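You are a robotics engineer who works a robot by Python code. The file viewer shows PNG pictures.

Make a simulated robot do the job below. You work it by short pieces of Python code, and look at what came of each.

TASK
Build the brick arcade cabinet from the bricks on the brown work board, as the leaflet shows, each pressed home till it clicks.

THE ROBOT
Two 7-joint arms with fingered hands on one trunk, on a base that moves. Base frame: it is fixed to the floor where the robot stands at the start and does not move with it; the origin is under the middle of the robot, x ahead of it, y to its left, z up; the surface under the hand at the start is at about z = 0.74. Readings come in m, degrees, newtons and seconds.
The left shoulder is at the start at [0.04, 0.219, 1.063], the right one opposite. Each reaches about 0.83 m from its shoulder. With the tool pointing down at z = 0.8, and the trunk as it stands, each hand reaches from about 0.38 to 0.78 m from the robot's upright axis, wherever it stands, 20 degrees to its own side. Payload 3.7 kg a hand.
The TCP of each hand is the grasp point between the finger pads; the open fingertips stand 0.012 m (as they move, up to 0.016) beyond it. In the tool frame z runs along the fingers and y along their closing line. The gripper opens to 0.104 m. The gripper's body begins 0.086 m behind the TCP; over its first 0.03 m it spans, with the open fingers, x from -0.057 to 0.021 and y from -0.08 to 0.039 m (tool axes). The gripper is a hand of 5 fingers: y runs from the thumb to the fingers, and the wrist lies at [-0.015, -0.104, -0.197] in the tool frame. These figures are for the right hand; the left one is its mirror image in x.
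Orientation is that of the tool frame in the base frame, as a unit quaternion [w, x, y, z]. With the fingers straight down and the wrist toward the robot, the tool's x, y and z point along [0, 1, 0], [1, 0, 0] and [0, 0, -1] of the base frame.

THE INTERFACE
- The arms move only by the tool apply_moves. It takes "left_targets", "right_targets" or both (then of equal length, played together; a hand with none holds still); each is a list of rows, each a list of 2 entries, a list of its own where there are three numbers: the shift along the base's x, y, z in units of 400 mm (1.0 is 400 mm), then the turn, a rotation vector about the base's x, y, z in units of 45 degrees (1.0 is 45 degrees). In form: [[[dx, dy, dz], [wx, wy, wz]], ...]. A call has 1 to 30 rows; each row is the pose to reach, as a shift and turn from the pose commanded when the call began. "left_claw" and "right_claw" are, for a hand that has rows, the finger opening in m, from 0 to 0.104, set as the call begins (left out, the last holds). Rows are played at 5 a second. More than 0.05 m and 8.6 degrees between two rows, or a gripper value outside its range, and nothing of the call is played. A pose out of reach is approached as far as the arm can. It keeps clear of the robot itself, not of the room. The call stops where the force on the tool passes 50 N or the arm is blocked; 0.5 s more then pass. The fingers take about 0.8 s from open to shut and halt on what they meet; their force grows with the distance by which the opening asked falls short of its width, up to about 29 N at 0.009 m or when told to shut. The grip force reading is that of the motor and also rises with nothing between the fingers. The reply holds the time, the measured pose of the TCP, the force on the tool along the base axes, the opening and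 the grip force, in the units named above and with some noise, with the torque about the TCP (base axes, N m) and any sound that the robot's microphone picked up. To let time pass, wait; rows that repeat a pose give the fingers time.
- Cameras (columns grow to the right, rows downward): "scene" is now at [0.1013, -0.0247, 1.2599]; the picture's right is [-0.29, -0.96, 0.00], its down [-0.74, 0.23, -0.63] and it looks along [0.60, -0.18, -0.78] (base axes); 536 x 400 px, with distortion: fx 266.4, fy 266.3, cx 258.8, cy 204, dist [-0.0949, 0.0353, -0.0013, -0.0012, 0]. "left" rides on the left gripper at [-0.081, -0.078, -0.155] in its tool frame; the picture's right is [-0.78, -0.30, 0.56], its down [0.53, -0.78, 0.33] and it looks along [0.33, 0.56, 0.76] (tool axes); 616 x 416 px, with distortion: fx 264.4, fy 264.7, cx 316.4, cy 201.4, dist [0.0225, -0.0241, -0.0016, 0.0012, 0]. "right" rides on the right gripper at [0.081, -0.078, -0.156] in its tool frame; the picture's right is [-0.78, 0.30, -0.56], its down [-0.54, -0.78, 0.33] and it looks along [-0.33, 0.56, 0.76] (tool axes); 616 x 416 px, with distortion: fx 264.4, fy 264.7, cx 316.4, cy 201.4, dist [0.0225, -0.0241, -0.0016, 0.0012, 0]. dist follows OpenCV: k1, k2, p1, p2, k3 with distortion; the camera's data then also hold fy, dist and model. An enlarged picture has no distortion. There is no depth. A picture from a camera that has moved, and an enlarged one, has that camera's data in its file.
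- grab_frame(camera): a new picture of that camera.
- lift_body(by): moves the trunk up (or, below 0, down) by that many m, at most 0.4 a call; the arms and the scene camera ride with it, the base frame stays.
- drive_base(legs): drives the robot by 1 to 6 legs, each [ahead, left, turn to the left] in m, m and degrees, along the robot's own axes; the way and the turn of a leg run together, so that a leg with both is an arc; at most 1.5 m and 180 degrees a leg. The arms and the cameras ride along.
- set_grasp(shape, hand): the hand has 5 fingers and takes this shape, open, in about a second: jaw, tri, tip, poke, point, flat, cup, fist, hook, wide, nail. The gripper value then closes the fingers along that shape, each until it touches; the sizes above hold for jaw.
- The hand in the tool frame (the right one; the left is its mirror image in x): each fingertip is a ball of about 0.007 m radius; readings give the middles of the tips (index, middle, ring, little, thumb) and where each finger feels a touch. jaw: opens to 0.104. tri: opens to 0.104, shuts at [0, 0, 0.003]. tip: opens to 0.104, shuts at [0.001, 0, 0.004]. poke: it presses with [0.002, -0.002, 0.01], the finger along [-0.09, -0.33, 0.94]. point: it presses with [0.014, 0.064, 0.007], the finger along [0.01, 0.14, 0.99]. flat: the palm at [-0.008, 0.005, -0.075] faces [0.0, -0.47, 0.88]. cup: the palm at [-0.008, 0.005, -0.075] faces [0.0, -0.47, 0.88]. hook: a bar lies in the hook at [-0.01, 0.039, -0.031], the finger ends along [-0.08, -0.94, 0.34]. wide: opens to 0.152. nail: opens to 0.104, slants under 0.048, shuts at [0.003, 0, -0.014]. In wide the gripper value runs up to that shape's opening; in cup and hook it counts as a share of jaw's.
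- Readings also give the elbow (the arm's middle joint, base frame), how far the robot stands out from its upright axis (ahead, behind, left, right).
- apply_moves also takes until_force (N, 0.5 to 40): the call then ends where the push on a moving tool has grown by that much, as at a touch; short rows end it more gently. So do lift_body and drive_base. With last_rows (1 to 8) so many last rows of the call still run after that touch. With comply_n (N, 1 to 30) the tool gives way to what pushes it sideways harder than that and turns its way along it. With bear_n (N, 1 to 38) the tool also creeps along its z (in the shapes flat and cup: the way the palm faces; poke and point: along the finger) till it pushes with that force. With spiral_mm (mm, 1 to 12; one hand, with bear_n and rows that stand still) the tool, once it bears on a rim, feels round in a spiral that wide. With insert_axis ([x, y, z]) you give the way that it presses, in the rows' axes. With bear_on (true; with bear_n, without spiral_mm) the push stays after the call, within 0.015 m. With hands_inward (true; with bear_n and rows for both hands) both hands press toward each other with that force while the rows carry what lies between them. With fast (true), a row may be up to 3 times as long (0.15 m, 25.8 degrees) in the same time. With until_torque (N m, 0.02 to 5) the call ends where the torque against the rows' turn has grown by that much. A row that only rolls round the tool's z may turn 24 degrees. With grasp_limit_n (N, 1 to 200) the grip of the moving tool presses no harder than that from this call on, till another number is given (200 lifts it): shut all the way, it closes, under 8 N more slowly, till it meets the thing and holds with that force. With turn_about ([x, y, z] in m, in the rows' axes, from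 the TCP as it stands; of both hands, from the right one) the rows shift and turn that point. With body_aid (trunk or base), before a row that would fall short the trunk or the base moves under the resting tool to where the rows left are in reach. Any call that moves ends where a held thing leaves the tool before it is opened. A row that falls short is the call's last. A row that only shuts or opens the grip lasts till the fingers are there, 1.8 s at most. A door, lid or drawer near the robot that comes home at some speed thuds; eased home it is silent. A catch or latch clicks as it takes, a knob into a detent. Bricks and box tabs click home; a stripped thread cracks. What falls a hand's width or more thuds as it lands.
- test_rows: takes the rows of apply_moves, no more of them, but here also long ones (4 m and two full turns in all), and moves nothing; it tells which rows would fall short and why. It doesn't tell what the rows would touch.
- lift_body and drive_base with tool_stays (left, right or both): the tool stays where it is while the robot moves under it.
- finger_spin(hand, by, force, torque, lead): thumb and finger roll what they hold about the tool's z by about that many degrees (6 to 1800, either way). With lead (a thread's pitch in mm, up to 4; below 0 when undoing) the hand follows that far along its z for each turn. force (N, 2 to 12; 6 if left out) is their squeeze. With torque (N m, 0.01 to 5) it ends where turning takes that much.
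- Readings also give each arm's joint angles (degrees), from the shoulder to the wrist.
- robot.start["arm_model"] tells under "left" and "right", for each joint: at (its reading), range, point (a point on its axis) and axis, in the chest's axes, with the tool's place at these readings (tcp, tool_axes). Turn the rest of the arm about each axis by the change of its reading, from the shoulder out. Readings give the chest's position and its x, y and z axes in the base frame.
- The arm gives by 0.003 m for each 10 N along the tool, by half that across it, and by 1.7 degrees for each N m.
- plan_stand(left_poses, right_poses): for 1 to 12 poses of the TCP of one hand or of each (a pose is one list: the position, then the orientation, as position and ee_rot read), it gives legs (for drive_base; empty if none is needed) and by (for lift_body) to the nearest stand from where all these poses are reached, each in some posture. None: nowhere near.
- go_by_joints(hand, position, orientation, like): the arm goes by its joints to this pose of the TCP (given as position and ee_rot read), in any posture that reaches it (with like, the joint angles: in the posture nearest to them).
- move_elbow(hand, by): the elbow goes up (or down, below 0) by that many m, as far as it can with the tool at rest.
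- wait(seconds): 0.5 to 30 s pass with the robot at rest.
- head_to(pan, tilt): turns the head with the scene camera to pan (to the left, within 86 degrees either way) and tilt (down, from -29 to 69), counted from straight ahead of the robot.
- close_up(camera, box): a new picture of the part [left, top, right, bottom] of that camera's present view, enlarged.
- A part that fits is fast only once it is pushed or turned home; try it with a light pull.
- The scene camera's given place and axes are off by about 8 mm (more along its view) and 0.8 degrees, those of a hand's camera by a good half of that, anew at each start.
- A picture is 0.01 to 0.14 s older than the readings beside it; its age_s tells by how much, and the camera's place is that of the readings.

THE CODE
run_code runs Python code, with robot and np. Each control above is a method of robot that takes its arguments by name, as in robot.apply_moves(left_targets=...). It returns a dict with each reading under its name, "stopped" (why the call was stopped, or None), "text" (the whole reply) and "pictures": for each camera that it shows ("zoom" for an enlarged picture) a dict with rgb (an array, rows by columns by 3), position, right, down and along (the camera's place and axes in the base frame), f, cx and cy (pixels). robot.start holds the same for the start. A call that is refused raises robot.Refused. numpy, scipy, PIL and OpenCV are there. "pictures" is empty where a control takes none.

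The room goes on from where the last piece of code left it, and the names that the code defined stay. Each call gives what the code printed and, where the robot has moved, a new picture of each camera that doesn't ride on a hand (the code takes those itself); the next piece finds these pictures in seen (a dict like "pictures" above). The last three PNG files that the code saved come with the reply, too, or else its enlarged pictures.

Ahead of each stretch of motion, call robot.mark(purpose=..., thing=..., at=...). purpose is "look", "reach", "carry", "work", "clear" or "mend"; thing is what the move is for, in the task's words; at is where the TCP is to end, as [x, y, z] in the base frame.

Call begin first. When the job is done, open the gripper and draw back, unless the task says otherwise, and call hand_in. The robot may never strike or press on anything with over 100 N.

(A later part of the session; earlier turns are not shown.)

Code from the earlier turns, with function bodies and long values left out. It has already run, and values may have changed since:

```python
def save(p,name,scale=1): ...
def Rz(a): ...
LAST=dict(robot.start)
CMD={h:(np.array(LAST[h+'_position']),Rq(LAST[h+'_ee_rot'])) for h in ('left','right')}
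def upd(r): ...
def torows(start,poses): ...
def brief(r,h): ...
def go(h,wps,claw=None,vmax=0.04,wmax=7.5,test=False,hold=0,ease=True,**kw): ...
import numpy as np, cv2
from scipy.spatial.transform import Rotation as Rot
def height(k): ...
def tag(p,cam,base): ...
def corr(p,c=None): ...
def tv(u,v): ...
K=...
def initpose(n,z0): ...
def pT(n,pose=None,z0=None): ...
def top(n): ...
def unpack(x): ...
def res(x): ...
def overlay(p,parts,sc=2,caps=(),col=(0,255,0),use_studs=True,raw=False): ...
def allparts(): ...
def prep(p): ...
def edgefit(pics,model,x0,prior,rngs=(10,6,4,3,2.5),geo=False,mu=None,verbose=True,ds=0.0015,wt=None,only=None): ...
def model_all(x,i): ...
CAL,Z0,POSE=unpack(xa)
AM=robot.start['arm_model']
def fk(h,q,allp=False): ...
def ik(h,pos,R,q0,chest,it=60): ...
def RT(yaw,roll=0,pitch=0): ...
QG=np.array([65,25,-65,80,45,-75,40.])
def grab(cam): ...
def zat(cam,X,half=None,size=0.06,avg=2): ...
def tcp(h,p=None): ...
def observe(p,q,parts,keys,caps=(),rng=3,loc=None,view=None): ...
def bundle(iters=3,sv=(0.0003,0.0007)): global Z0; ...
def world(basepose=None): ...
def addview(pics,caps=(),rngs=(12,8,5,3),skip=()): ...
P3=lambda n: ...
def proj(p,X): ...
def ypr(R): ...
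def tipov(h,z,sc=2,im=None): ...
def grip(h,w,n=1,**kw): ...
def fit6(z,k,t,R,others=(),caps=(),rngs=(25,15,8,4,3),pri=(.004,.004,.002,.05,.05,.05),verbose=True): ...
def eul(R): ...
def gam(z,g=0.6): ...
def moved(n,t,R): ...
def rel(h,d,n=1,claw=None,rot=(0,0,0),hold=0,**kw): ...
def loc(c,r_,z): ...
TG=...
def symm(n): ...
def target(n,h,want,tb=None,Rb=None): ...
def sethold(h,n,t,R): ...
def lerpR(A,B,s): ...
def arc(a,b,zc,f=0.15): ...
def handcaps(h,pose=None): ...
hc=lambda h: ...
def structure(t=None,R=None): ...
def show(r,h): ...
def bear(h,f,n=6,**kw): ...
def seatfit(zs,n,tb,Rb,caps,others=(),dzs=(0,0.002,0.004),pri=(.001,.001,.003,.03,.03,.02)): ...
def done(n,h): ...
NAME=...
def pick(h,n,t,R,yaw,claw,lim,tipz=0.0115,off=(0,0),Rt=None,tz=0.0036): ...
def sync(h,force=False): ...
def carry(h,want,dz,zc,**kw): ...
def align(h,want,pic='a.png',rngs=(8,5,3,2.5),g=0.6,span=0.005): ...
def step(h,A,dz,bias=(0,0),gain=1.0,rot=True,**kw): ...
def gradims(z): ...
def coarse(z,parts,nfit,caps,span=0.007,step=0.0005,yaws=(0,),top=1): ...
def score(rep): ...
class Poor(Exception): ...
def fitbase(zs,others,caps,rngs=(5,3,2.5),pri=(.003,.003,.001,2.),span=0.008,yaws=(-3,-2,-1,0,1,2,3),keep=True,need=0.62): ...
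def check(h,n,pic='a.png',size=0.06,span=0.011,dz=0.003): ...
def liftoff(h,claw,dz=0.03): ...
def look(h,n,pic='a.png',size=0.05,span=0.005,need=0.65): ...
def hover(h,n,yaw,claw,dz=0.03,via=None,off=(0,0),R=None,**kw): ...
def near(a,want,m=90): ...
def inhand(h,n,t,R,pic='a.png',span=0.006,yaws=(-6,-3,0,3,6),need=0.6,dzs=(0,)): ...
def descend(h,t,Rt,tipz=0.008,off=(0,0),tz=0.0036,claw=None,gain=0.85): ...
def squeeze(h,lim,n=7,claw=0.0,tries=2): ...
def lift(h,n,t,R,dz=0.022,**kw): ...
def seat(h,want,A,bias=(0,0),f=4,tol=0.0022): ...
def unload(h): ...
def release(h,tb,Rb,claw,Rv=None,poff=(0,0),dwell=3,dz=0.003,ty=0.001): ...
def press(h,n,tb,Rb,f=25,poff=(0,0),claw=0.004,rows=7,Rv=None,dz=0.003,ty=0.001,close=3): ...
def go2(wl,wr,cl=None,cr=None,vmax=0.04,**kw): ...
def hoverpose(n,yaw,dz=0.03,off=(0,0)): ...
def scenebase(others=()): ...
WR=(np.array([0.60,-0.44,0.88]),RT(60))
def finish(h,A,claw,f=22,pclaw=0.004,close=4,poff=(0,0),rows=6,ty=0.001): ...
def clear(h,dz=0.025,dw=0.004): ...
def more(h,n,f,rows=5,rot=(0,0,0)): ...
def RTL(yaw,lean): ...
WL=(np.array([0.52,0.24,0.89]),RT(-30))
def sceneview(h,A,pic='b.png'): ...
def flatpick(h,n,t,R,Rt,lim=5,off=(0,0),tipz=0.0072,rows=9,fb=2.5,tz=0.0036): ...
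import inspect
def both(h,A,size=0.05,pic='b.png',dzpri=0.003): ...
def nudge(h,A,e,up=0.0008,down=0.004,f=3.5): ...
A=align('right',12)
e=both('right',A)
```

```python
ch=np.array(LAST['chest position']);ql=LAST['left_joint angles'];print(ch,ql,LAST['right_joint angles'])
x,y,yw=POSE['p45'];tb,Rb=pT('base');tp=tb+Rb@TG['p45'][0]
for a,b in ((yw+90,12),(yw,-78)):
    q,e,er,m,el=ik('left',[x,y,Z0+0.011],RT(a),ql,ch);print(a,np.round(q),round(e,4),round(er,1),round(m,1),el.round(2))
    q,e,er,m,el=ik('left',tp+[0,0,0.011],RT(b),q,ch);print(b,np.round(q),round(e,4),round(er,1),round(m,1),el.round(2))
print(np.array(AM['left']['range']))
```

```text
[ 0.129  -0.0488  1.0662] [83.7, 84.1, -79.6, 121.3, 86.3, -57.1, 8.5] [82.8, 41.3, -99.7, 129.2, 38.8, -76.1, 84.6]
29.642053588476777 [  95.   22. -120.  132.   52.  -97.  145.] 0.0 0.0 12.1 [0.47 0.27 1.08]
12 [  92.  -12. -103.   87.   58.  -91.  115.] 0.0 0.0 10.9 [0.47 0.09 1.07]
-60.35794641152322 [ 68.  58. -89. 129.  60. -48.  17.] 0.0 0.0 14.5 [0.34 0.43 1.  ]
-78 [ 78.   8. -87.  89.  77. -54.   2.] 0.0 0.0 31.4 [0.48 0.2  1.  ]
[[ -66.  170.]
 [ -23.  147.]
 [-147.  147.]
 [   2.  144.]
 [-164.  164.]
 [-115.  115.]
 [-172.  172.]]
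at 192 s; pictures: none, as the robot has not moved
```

```python
clear('right',0.028)
tgt,Rh=hoverpose('p45',POSE['p45'][2],0.03)
robot.mark(purpose='reach',thing=NAME['p45'],at=[float(tgt[0]),float(tgt[1]),float(Z0+0.011)])
pr,Rr=CMD['right']
r=go2([(np.array([0.505,0.12,0.85]),RT(-54)),(tgt,Rh)],[(pr+[0.005,-0.03,0.045],RT(17)),(np.array([0.585,-0.32,0.885]),RT(35)),(np.array([0.62,-0.42,0.885]),RT(45))],cl=0.091,cr=0.045)
sync('left');print(tcp('left')[0]-tgt,r['left_fingertips'])
t,R=look('left','p45',size=0.07)
```

```text
t=193.7 stop=None right pos=[ 0.5421 -0.1355  0.8206] rpy=[-0.1 -0.1 12.3] F=[-0.4, 0.8, 0.4] T=[-0.01, -0.01, 0.01] w=0.01 gf=0.2 {}
t=196.9 stop=None left pos=[0.4835 0.0588 0.7928] rpy=[ -0.1   0.1 -60.2] F=[0.3, -0.6, -0.1] T=[0.03, 0.0, -0.01] w=0.0911 gf=0.1 {}
t=196.9 stop=None right pos=[ 0.6221 -0.414   0.8839] rpy=[ 0.  -0.1 45.1] F=[-0.1, 0.2, 0.3] T=[0.0, 0.03, 0.0] w=0.0447 gf=0.0 {}
[ 0.00046691  0.00245309 -0.00097597] [[-0.0091, 0.0517, 0.0037], [0.0087, 0.0524, 0.0038], [0.0253, -0.007, -0.0566], [0.0361, -0.0088, -0.0616], [-0.0003, -0.0538, 0.0028]]
p45 seen off [-0.57  1.5  -1.29  0.  ] score 0.86
at 197 s; pictures: scene, a.png
```

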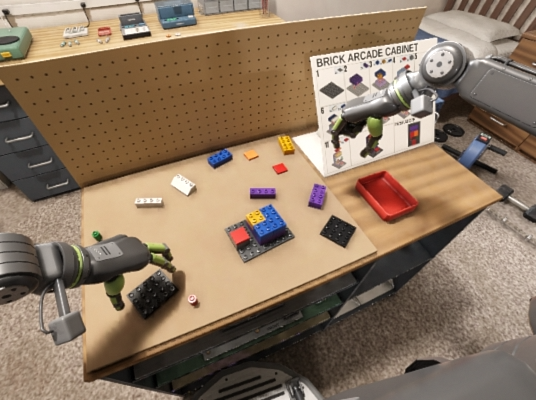

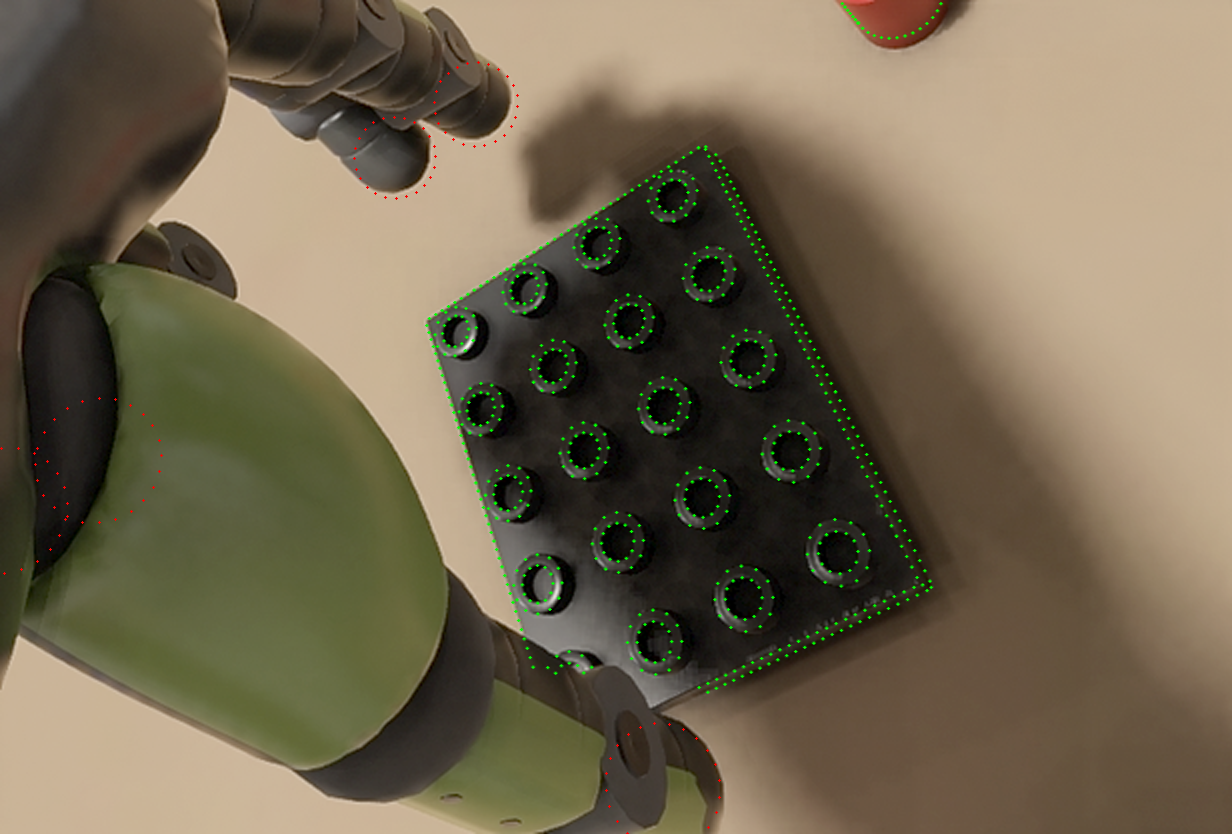

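```python
Rt=RT(eul(R)[2]);print(eul(R),t)
r=flatpick('left','p45',t,R,Rt,lim=6,off=(0,0.001),rows=8)
```

```text
[  0.     0.   -60.36] [0.48212458 0.05905826 0.75004752]
t=198.0 stop=None left pos=[0.4817 0.0559 0.7605] rpy=[ -0.1   0.1 -60.2] F=[0.1, 0.1, 0.5] T=[0.0, -0.02, -0.02] w=0.0912 gf=0.0 {}
err [ 0.3 -2.8 -0.3]
t=198.7 stop=None left pos=[0.4821 0.0565 0.7609] rpy=[  0.1  -0.1 -60.1] F=[-0.7, -0.1, 2.9] T=[-0.12, -0.11, -0.03] w=0.0914 gf=0.0 {'left_touch': [None, [0.0107, 0.0536, 0.0114], None, None, None]}
['left_mean force: [-0.47, -0.09, 1.12]', 'left_fingertips: [[-0.0091, 0.0517, 0.0037], [0.0083, 0.0529, 0.0029], [0.0253, -0.007, -0.0566], [0.0361, -0.0088, -0.0616], [-0.0003, -0.0538, 0.0028]]', 'left_touch: [-, [0.0107, 0.0536, 0.0114], -, -, -]']
tips over board [0.0071 0.0079 0.0079]
t=201.1 stop=None left pos=[0.4827 0.0563 0.7618] rpy=[  0.1   0.1 -60.1] F=[1.2, 0.1, 2.3] T=[-0.01, -0.03, 0.0] w=0.0777 gf=4.9 {'left_touch': [[-0.0086, 0.0392, 0.0061], [0.0107, 0.0405, 0.0076], None, None, [-0.0002, -0.0415, 0.0055]]}
['left_mean force: [0.61, -0.08, 2.91]', 'left_fingertips: [[-0.0087, 0.0439, 0.0043], [0.0083, 0.0439, 0.0036], [0.0248, -0.0066, -0.0626], [0.036, -0.0075, -0.0688], [0.0002, -0.046, 0.003]]', 'left_touch: [[-0.0086, 0.0392, 0.0061], [0.0107, 0.0405, 0.0076], -, -, [-0.0002, -0.0415, 0.0055]]']
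tips over board [0.0072 0.0079 0.0087]
at 201 s; pictures: scene
```

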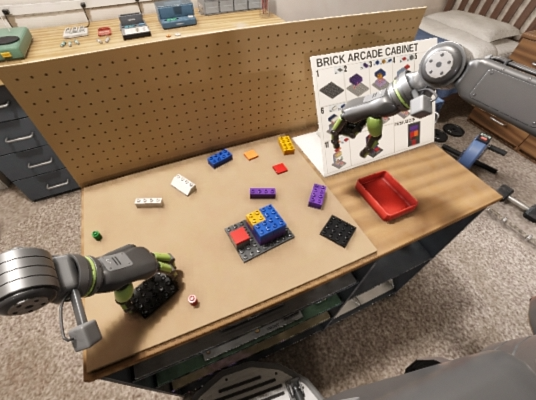

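```python
t,R=lift('left','p45',t,R)
```

```text
t=202.2 stop=stopped in row 4 (left hand): the held thing left the tool; the commanded pose is now the measured one left pos=[0.4812 0.0556 0.7722] rpy=[ -0.1   0.3 -60.2] F=[-0.4, 0.4, 0.9] T=[-0.02, 0.01, 0.02] w=0.0565 gf=0.0 {}
['left_fingertips: [[-0.0082, 0.035, 0.0041], [0.009, 0.0328, 0.0042], [0.0244, -0.0065, -0.0555], [0.0361, -0.0087, -0.0628], [0.0001, -0.0361, 0.0033]]', 'stopped in row 4 (left hand): the held thing left the tool; the commanded pose is now the measured one']
score 0.53
Traceback (most recent call last):
  File "code105", line 1, in <module>
    t,R=lift('left','p45',t,R)
        ~~~~^^^^^^^^^^^^^^^^^^
  File "code65", line 34, in lift
    return inhand(h,n,p+Rm@ti,Rm@Ri,dzs=(0,0.003,-0.003),**kw)
  File "code65", line 15, in inhand
    if sc<need: raise Poor('inhand')
                ^^^^^^^^^^^^^^^^^^^^
Poor: inhand
at 202 s; pictures: scene, a.png
```

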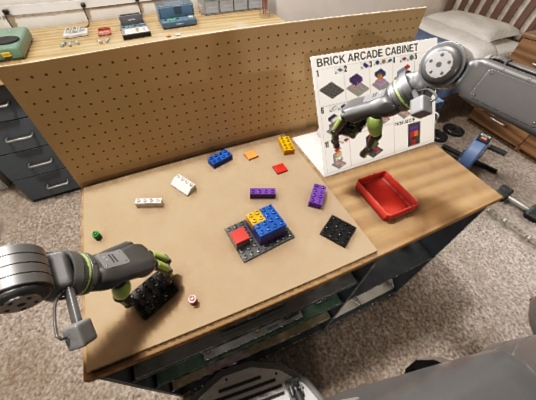

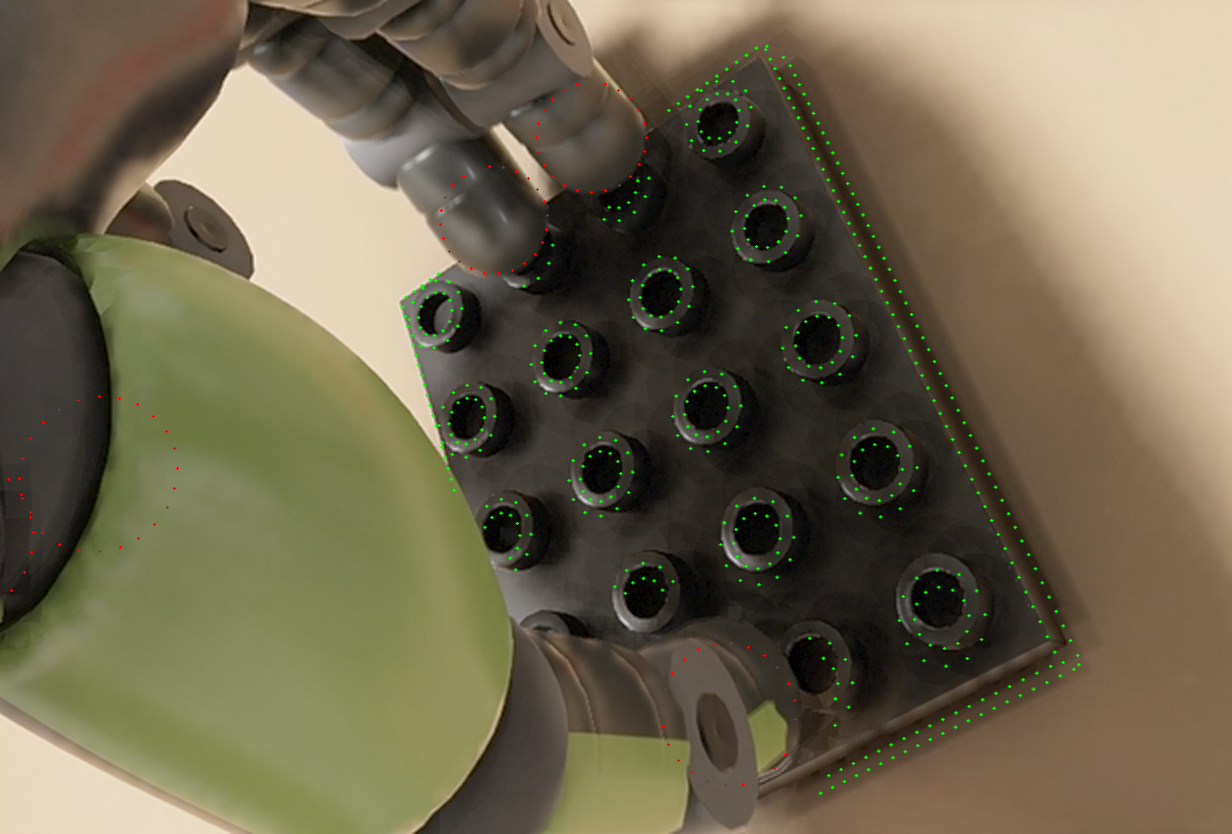

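```python
print(height(K['rT1']),height(K['p45']))
p,Rm=tcp('left')
save(gam(zat('scene',p,size=0.06,avg=3)),'b.png',2)
p2,R2=tcp('right')
save(gam(zat('scene',p2+[0,0,0.02],size=0.045,avg=3)),'c.png',2)
F=np.array(LAST['left_fingertips'])
save(gam(zat('left',p+Rm@F[0]*0.5+Rm@F[1]*0.5,size=0.022,avg=3),0.5),'a.png',2)
```

```text
0.0062 0.0062
at 204 s; pictures: b.png, c.png, a.png
```

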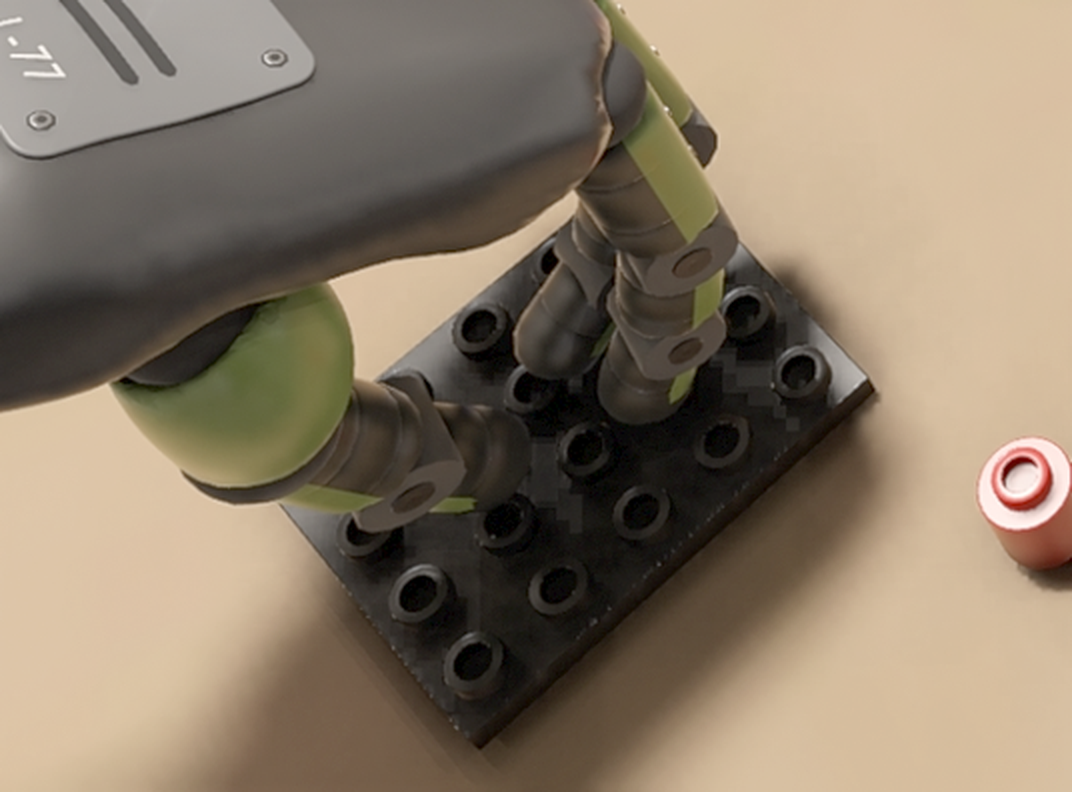

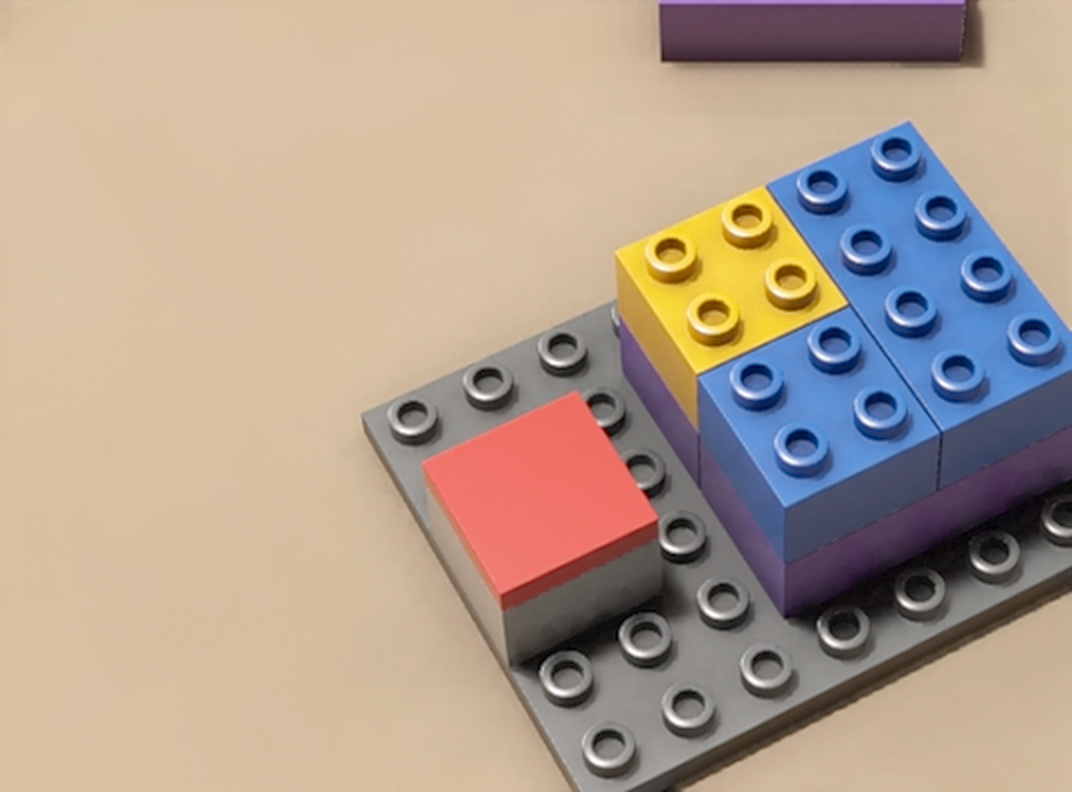

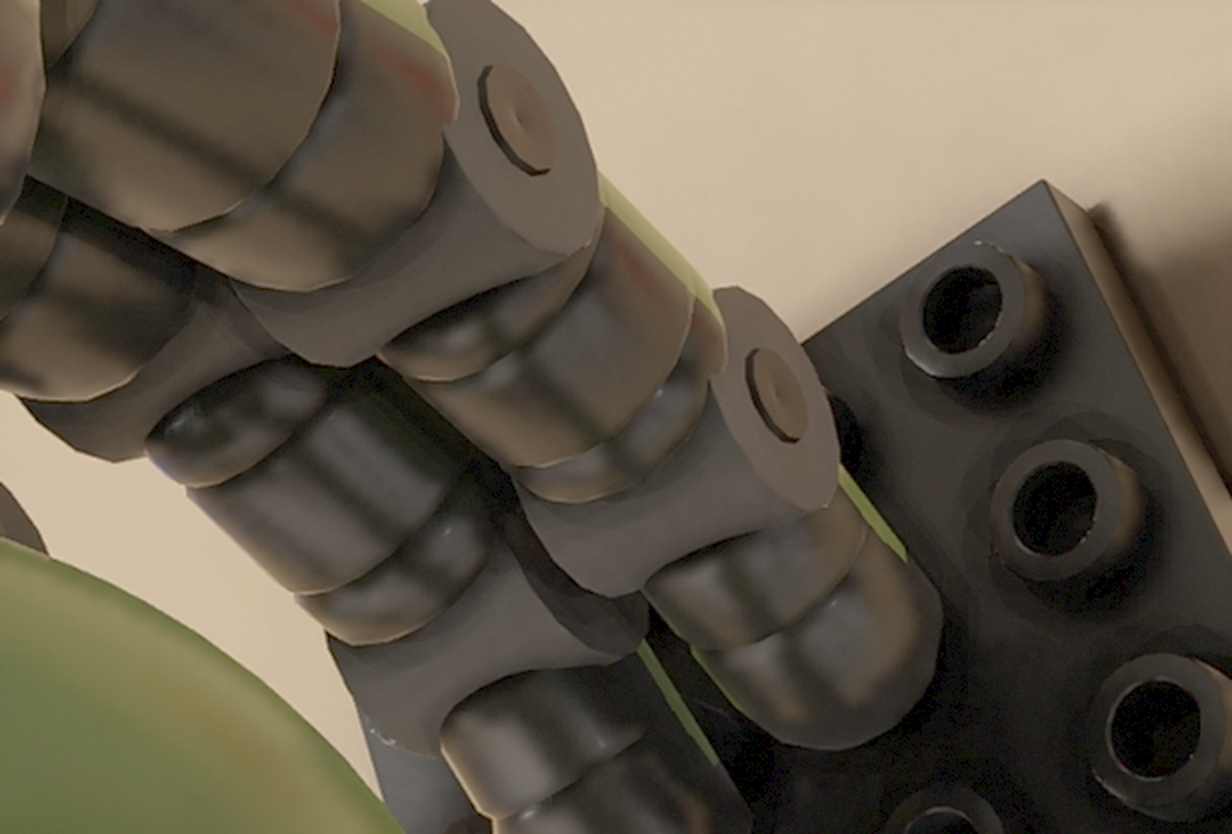

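```python
sync('left',True)
t,R=look('left','p45',size=0.07,span=0.006);moved('p45',t,R);print(POSE['p45'])
yw=POSE['p45'][2]+90
Rt=RT(yw);offv=Rz(POSE['p45'][2])@np.array([0.008,0,0]);print(offv,Rt[:,0])
tgt=np.r_[POSE['p45'][:2],Z0+0.036]+offv
robot.mark(purpose='mend',thing=NAME['p45'],at=[float(tgt[0]),float(tgt[1]),float(Z0+0.008)])
pc,Rc=CMD['left']
w=[(pc+[0,0,0.012],Rc),(tgt+[0,0,0.004],RT(yw-45)),(tgt,Rt)]
go('left',w,test=True)
```

```text
p45 seen off [-0.8   1.97  0.03  1.41] score 0.66
[  0.48189207   0.05952729 -58.95      ]
[ 0.00412629 -0.00685374  0.        ] [-0.5157859   0.85671752  0.        ]
every row is in reach
left fingertips at the last pose, as now bent (base frame): [[0.499, 0.05, 0.783], [0.486, 0.062, 0.782], [0.466, 0.069, 0.841], [0.459, 0.077, 0.848], [0.474, 0.044, 0.783]]
at 204 s; pictures: scene, a.png
```

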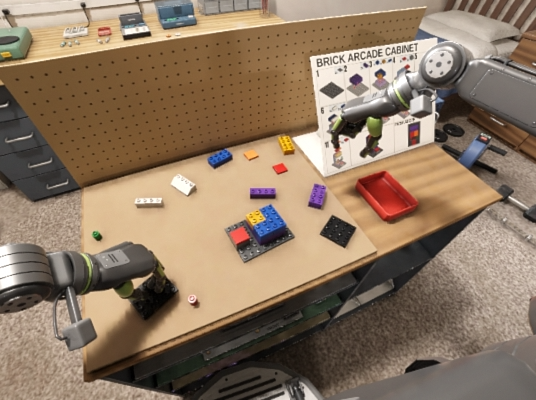

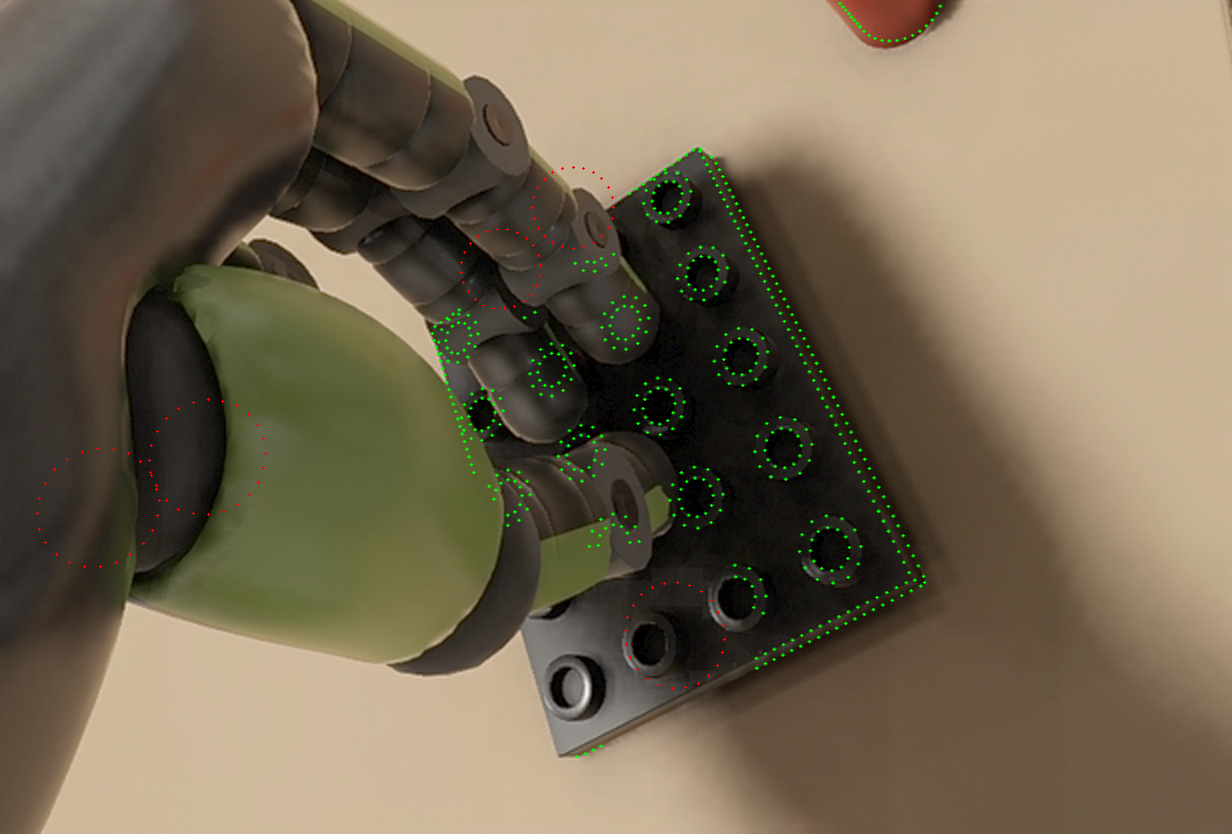

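```python
r=go('left',w,claw=0.074,grasp_limit_n=200)
r=upd(robot.set_grasp(shape='nail',hand='left'));sync('left',True);print(r['left_fingertips'],r['left_grip_width'],r['left_joint angles'])
t,R=look('left','p45',size=0.07,span=0.004)
p,Rm=tcp('left');save(gam(zat('scene',p,size=0.07,avg=2)),'b.png',2)
```

```text
t=207.0 stop=None left pos=[0.485  0.0524 0.7869] rpy=[ 0.  -0.3 31.2] F=[-0.4, -0.8, 0.4] T=[-0.05, -0.01, 0.02] w=0.0733 gf=0.1 {}
[[-0.0013, 0.0593, 0.0022], [0.0087, -0.004, -0.0419], [0.0244, -0.0065, -0.0555], [0.0361, -0.0087, -0.0628], [-0.0004, -0.0594, 0.0024]] 0.1039 [77.1, 27.0, -97.4, 133.2, 45.8, -115.2, 132.3]
p45 seen off [ 0.76 -0.46 -0.05 -0.12] score 0.83
at 208 s; pictures: scene, a.png, b.png
```

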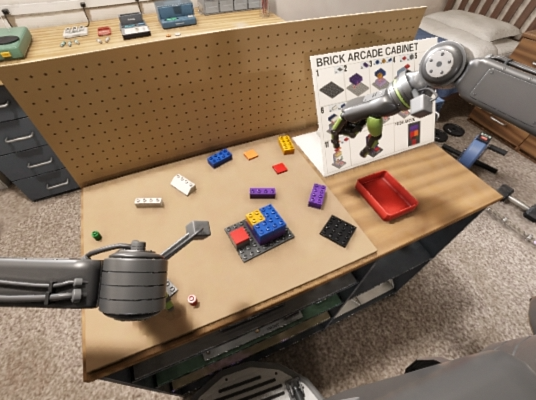

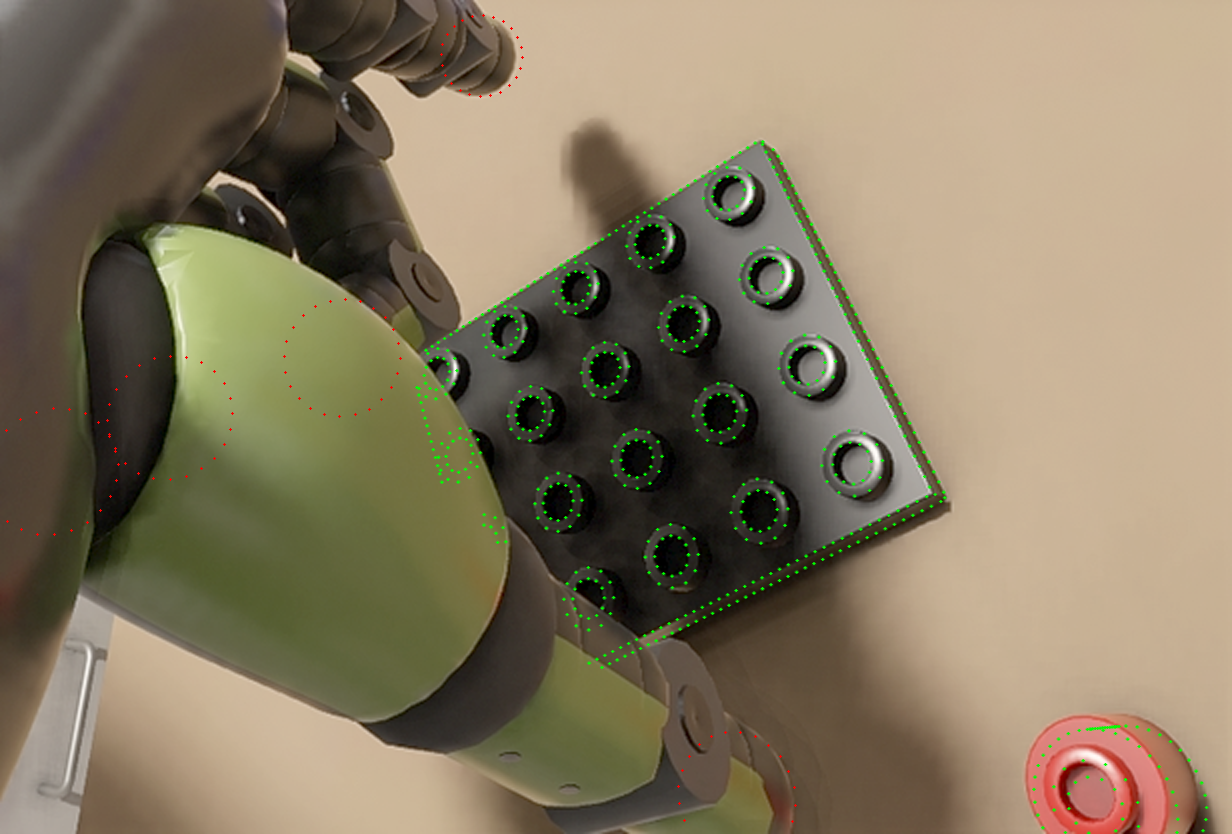

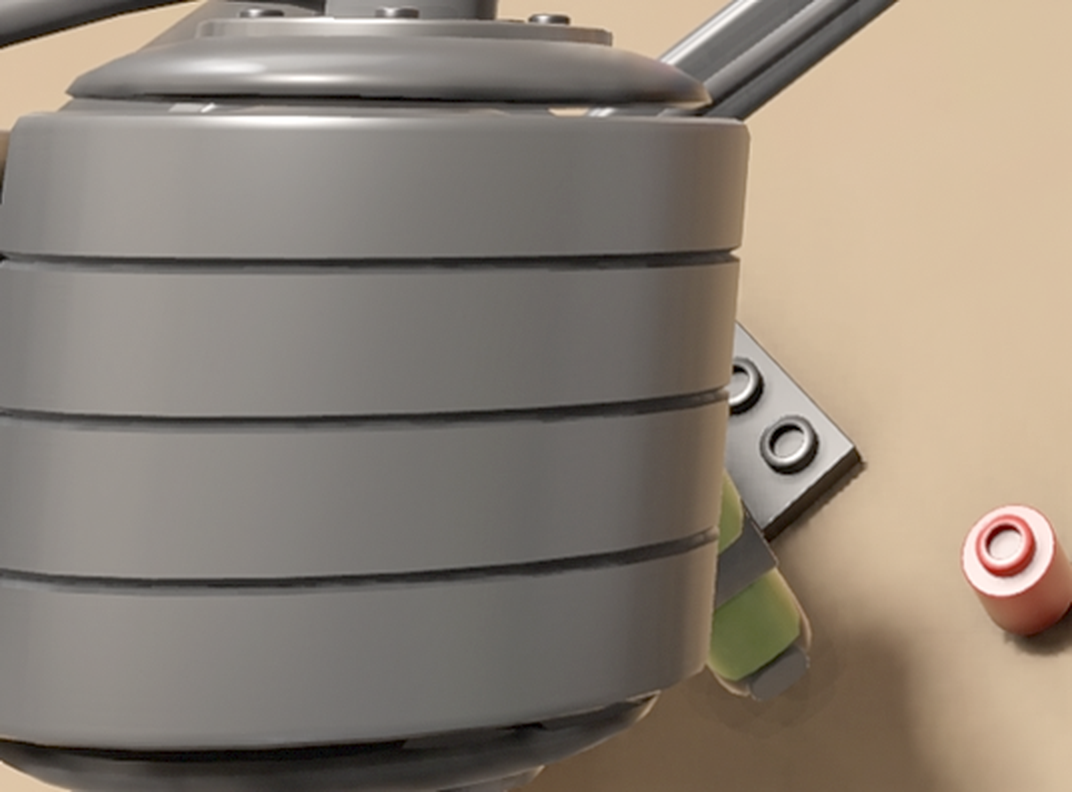

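```python
Rt=RT(eul(R)[2]+90);tc=t+R@np.array([0.008,0,0]);print(tc,LAST['left_elbow'])
robot.mark(purpose='reach',thing=NAME['p45'],at=[float(tc[0]),float(tc[1]),float(Z0+0.011)])
r=descend('left',tc,Rt,tipz=0.0105,off=(0.001,0),tz=0.003,claw=0.073)
print(r['left_fingertips'],r['left_joint angles'],r['left_elbow'])
p,Rm=tcp('left');print([np.round(R.T@(p+Rm@f-t)*1000,1) for f in np.array(r['left_fingertips'])[[0,4]]])
```

```text
[0.48676059 0.05220369 0.75129187] [0.4561, 0.3009, 0.9942]
t=209.2 stop=None left pos=[0.4854 0.0517 0.7635] rpy=[-0.2 -0.1 30.9] F=[-0.1, -0.7, 0.9] T=[0.0, -0.02, 0.03] w=0.0715 gf=0.0 {}
err [-0.2 -0.7  0.6]
[[-0.0004, 0.0425, 0.0039], [0.0093, -0.0043, -0.0478], [0.0244, -0.0065, -0.0555], [0.0365, -0.0078, -0.0622], [-0.0007, -0.0447, 0.0039]] [80.7, 25.6, -106.4, 131.4, 45.3, -108.8, 137.4] [0.4593, 0.2883, 1.015]
[array([ 7.9, 42. , 10.4]), array([  8.1, -45.2,  10.1])]
at 209 s; pictures: scene
```

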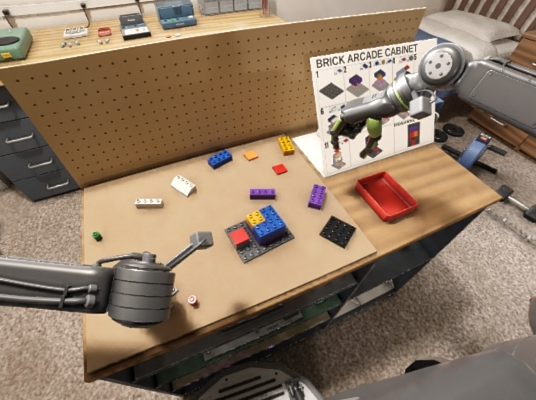

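```python
def tips(h,t,R,idx=(0,4)):
    sync(h);p,Rm=tcp(h);print('tips in part frame',[np.round(R.T@(p+Rm@f-t)*1000,1).tolist() for f in np.array(LAST[h+'_fingertips'])[list(idx)]])
d=Rt[:,1]*0.0012+[0,0,-0.002]
r=upd(robot.apply_moves(left_targets=[[list(map(float,d*0.6/0.4)),[0,0,0]],[list(map(float,d/0.4)),[0,0,0]],[list(map(float,d/0.4)),[0,0,0]]],bear_n=3));brief(r,'left');tips('left',t,R)
r=bear('left',2.5,9,grasp_limit_n=6,left_claw=0.0);tips('left',t,R)
p,Rm=tcp('left');CMD['left']=(np.r_[(CMD['left'][0]+d)[:2],p[2]-0.0005*r['left_force'][2]],CMD['left'][1])
save(gam(zat('left',p,size=0.05,avg=2)),'a.png',2)
```

```text
t=210.0 stop=None left pos=[0.4868 0.0524 0.7602] rpy=[-0.1 -0.2 30.9] F=[0.9, 0.0, 3.9] T=[-0.03, 0.0, 0.02] w=0.0718 gf=0.0 {'left_touch': [[-0.003, 0.0483, 0.0109], None, None, None, [-0.0043, -0.0498, 0.011]]}
tips in part frame [[9.1, 42.4, 4.5], [8.2, -45.2, 5.7]]
t=212.3 stop=None left pos=[0.4871 0.0519 0.758 ] rpy=[-0.  -0.2 30.9] F=[-1.0, -0.1, -0.7] T=[0.0, -0.01, -0.03] w=0.0088 gf=0.1 {}
['left_mean force: [0.04, 0.13, -0.05]', 'left_fingertips: [[-0.004, 0.0078, -0.0123], [0.0093, -0.0043, -0.0478], [0.0244, -0.0065, -0.0555], [0.0365, -0.0078, -0.0622], [-0.0037, -0.0159, -0.0142]]']
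tips in part frame [[10.7, 7.0, 20.4], [10.5, -16.7, 22.2]]
at 212 s; pictures: scene, a.png
```

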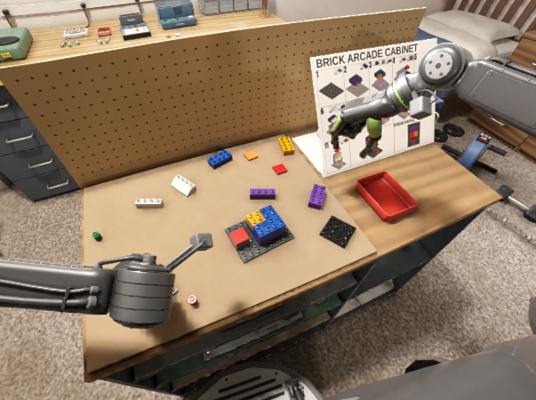

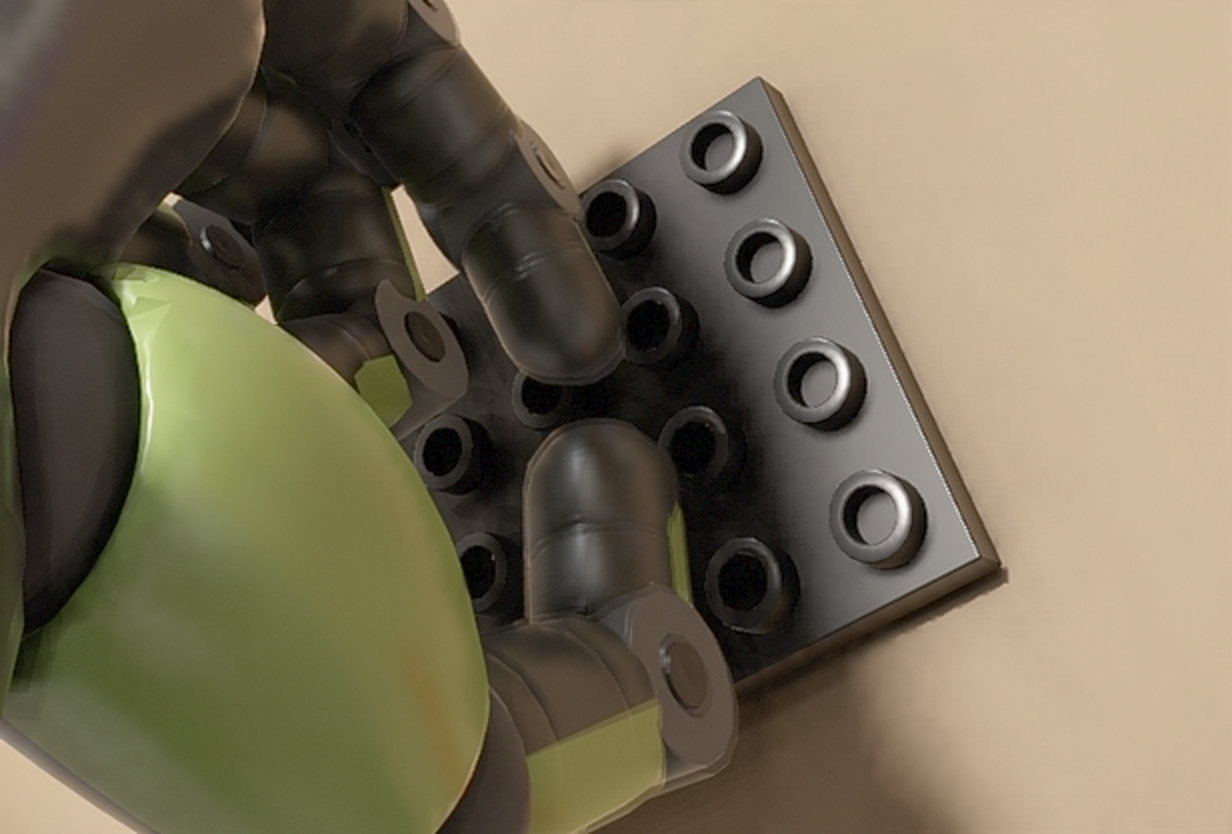

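```python
robot.mark(purpose='mend',thing=NAME['p45'],at=[float(tc[0]),float(tc[1]),float(Z0+0.011)])
sync('left',True);pc,Rc=CMD['left']
r=go('left',[(pc+[0,0,0.02],Rc)],vmax=0.012,ease=False,grasp_limit_n=200,claw=0.012)
r=upd(robot.set_grasp(shape='tip',hand='left'));sync('left',True)
t,R=look('left','p45',size=0.07,span=0.004)
Rt=RT(eul(R)[2]+90);tc=t+R@np.array([0.002,0,0])
r=descend('left',tc,Rt,tipz=0.0085,off=(0.001,0.001),tz=0.004,claw=0.071)
print(r['left_fingertips'],r['left_joint angles']);tips('left',t,R)
```

```text
t=213.4 stop=None left pos=[0.4842 0.0522 0.7789] rpy=[-0.  -0.2 30.9] F=[-0.3, 0.3, -0.3] T=[0.0, 0.0, 0.0] w=0.0123 gf=0.1 {}
p45 seen off [ 0.87 -0.42  0.01 -0.15] score 0.83
t=215.5 stop=None left pos=[0.4832 0.0577 0.7635] rpy=[ 0.5  0.1 30.9] F=[-0.4, 0.7, -0.8] T=[0.01, 0.01, 0.01] w=0.0647 gf=0.1 {}
err [-1.  -0.4 -1.2]
[[-0.0004, 0.0367, 0.0045], [0.009, -0.0046, -0.048], [0.0246, -0.006, -0.0569], [0.0365, -0.0078, -0.0622], [0.0004, -0.0403, 0.0034]] [86.2, 25.1, -111.9, 132.0, 48.4, -104.3, 140.8]
tips in part frame [[1.1, 36.6, 6.6], [0.4, -40.4, 8.1]]
at 215 s; pictures: scene, a.png
```

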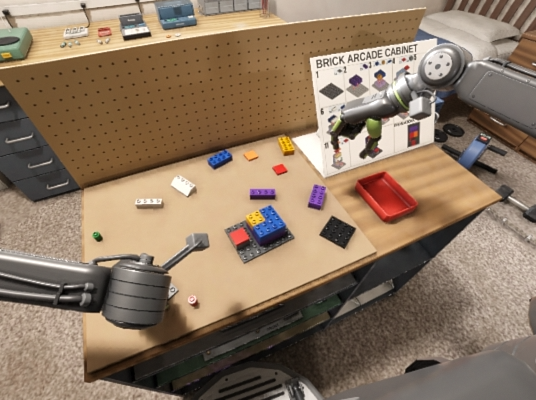

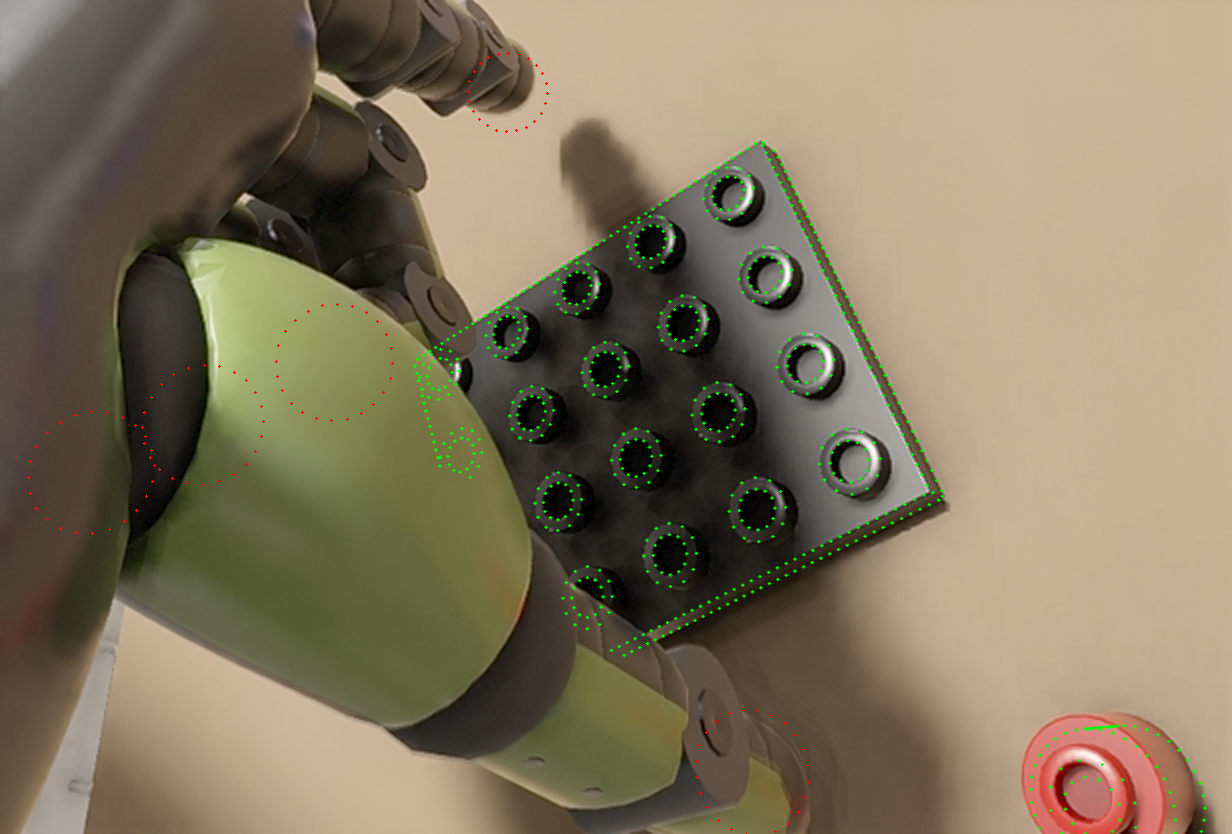

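```python
wv=np.cross(Rt[:,1],[0,0,1])*1.1;d=Rt[:,1]*0.001+[0,0,-0.0015]
row=lambda s:[list(map(float,d*s/0.4)),list(map(float,wv*s/45))]
r=upd(robot.apply_moves(left_targets=[row(0.7),row(1),row(1)],bear_n=4));brief(r,'left');show(r,'left');tips('left',t,R)
CMD['left']=(CMD['left'][0]+d,Rot.from_rotvec(np.radians(wv)).as_matrix()@CMD['left'][1])
```

```text
t=216.4 stop=None left pos=[0.4849 0.0566 0.7605] rpy=[ 0.1 -0.6 30.8] F=[0.3, 0.9, 3.7] T=[-0.13, 0.2, -0.03] w=0.0715 gf=0.0 {'left_touch': [None, None, None, None, [-0.0034, -0.0497, 0.0107]]}
['left_fingertips: [[0.0, 0.0416, 0.0043], [0.0096, -0.0038, -0.0478], [0.0248, -0.0079, -0.0551], [0.0365, -0.0078, -0.0622], [0.0005, -0.0445, 0.0029]]', 'left_touch: [-, -, -, -, [-0.0034, -0.0497, 0.0107]]']
tips in part frame [[2.9, 43.0, 6.2], [2.4, -43.1, 6.8]]
at 216 s; pictures: scene
```

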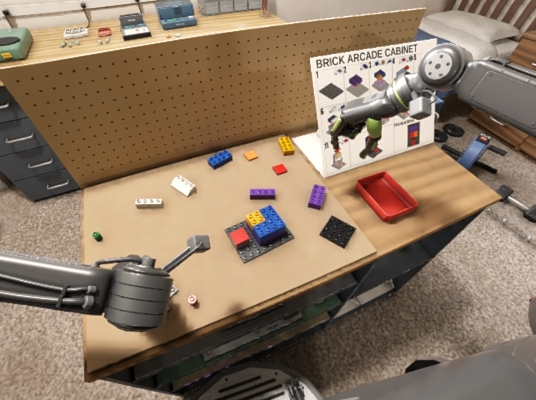

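```python
r=bear('left',4,7,grasp_limit_n=3,left_claw=0.0);tips('left',t,R)
p,Rm=tcp('left');CMD['left']=(np.r_[CMD['left'][0][:2],p[2]-0.0005*r['left_force'][2]],CMD['left'][1])
```

```text
t=218.1 stop=None left pos=[0.4839 0.0576 0.7606] rpy=[ 0.1 -0.7 30.9] F=[-1.8, -0.2, 2.9] T=[-0.05, 0.05, -0.01] w=0.0593 gf=3.0 {'left_touch': [[-0.0011, 0.0299, 0.0067], None, None, None, [-0.0016, -0.0376, 0.0082]]}
['left_mean force: [-0.7, -0.03, 4.77]', 'left_fingertips: [[-0.0005, 0.034, 0.0041], [0.0088, -0.0045, -0.0535], [0.0246, -0.0066, -0.0602], [0.0355, -0.0079, -0.0655], [0.0002, -0.0396, 0.0032]]', 'left_touch: [[-0.0011, 0.0299, 0.0067], -, -, -, [-0.0016, -0.0376, 0.0082]]']
tips in part frame [[3.0, 35.5, 7.0], [2.3, -38.1, 7.1]]
at 218 s; pictures: scene
```

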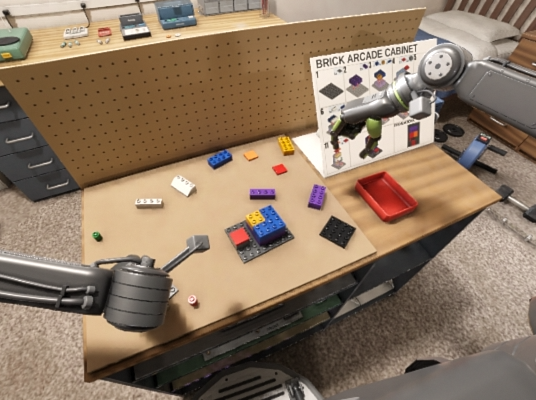

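```python
robot.mark(purpose='carry',thing=NAME['p45'],at=[float(a) for a in (pT('base')[0]+pT('base')[1]@TG['p45'][0]+[0,0,0.012])])
sync('left');p0,R0_=tcp('left');F=np.array(LAST['left_fingertips']);ti=R0_.T@(t-p0);ti[1]=(F[0][1]+F[4][1])/2;Ri=R0_.T@R
pc,Rc=CMD['left'];zs_=[0.001,0.002,0.0035,0.0055,0.008,0.011]
r=upd(robot.apply_moves(left_targets=[[[0,0,z/0.4],[0,0,0]] for z in zs_]));brief(r,'left');show(r,'left')
if r['stopped']: sync('left',True)
else: CMD['left']=(pc+[0,0,zs_[-1]],Rc);sync('left')
p,Rm=tcp('left');save(gam(zat('left',p,size=0.06,avg=2)),'a.png',2)
```

```text
t=220.0 stop=stopped in row 6 (left hand): the held thing left the tool; the commanded pose is now the measured one left pos=[0.4847 0.0591 0.7716] rpy=[ 0.  -0.8 30.9] F=[0.3, 0.1, 3.2] T=[0.08, -0.05, 0.03] w=0.0334 gf=0.0 {'left_touch': [[-0.0002, 0.0218, 0.0114], None, None, None, None]}
['left_fingertips: [[0.0002, 0.0203, 0.0038], [0.0089, -0.0035, -0.0472], [0.0253, -0.007, -0.0559], [0.0376, -0.0079, -0.0624], [0.0002, -0.029, 0.0029]]', 'left_touch: [[-0.0002, 0.0218, 0.0114], -, -, -, -]', 'stopped in row 6 (left hand): the held thing left the tool; the commanded pose is now the measured one']
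at 220 s; pictures: scene, a.png
```

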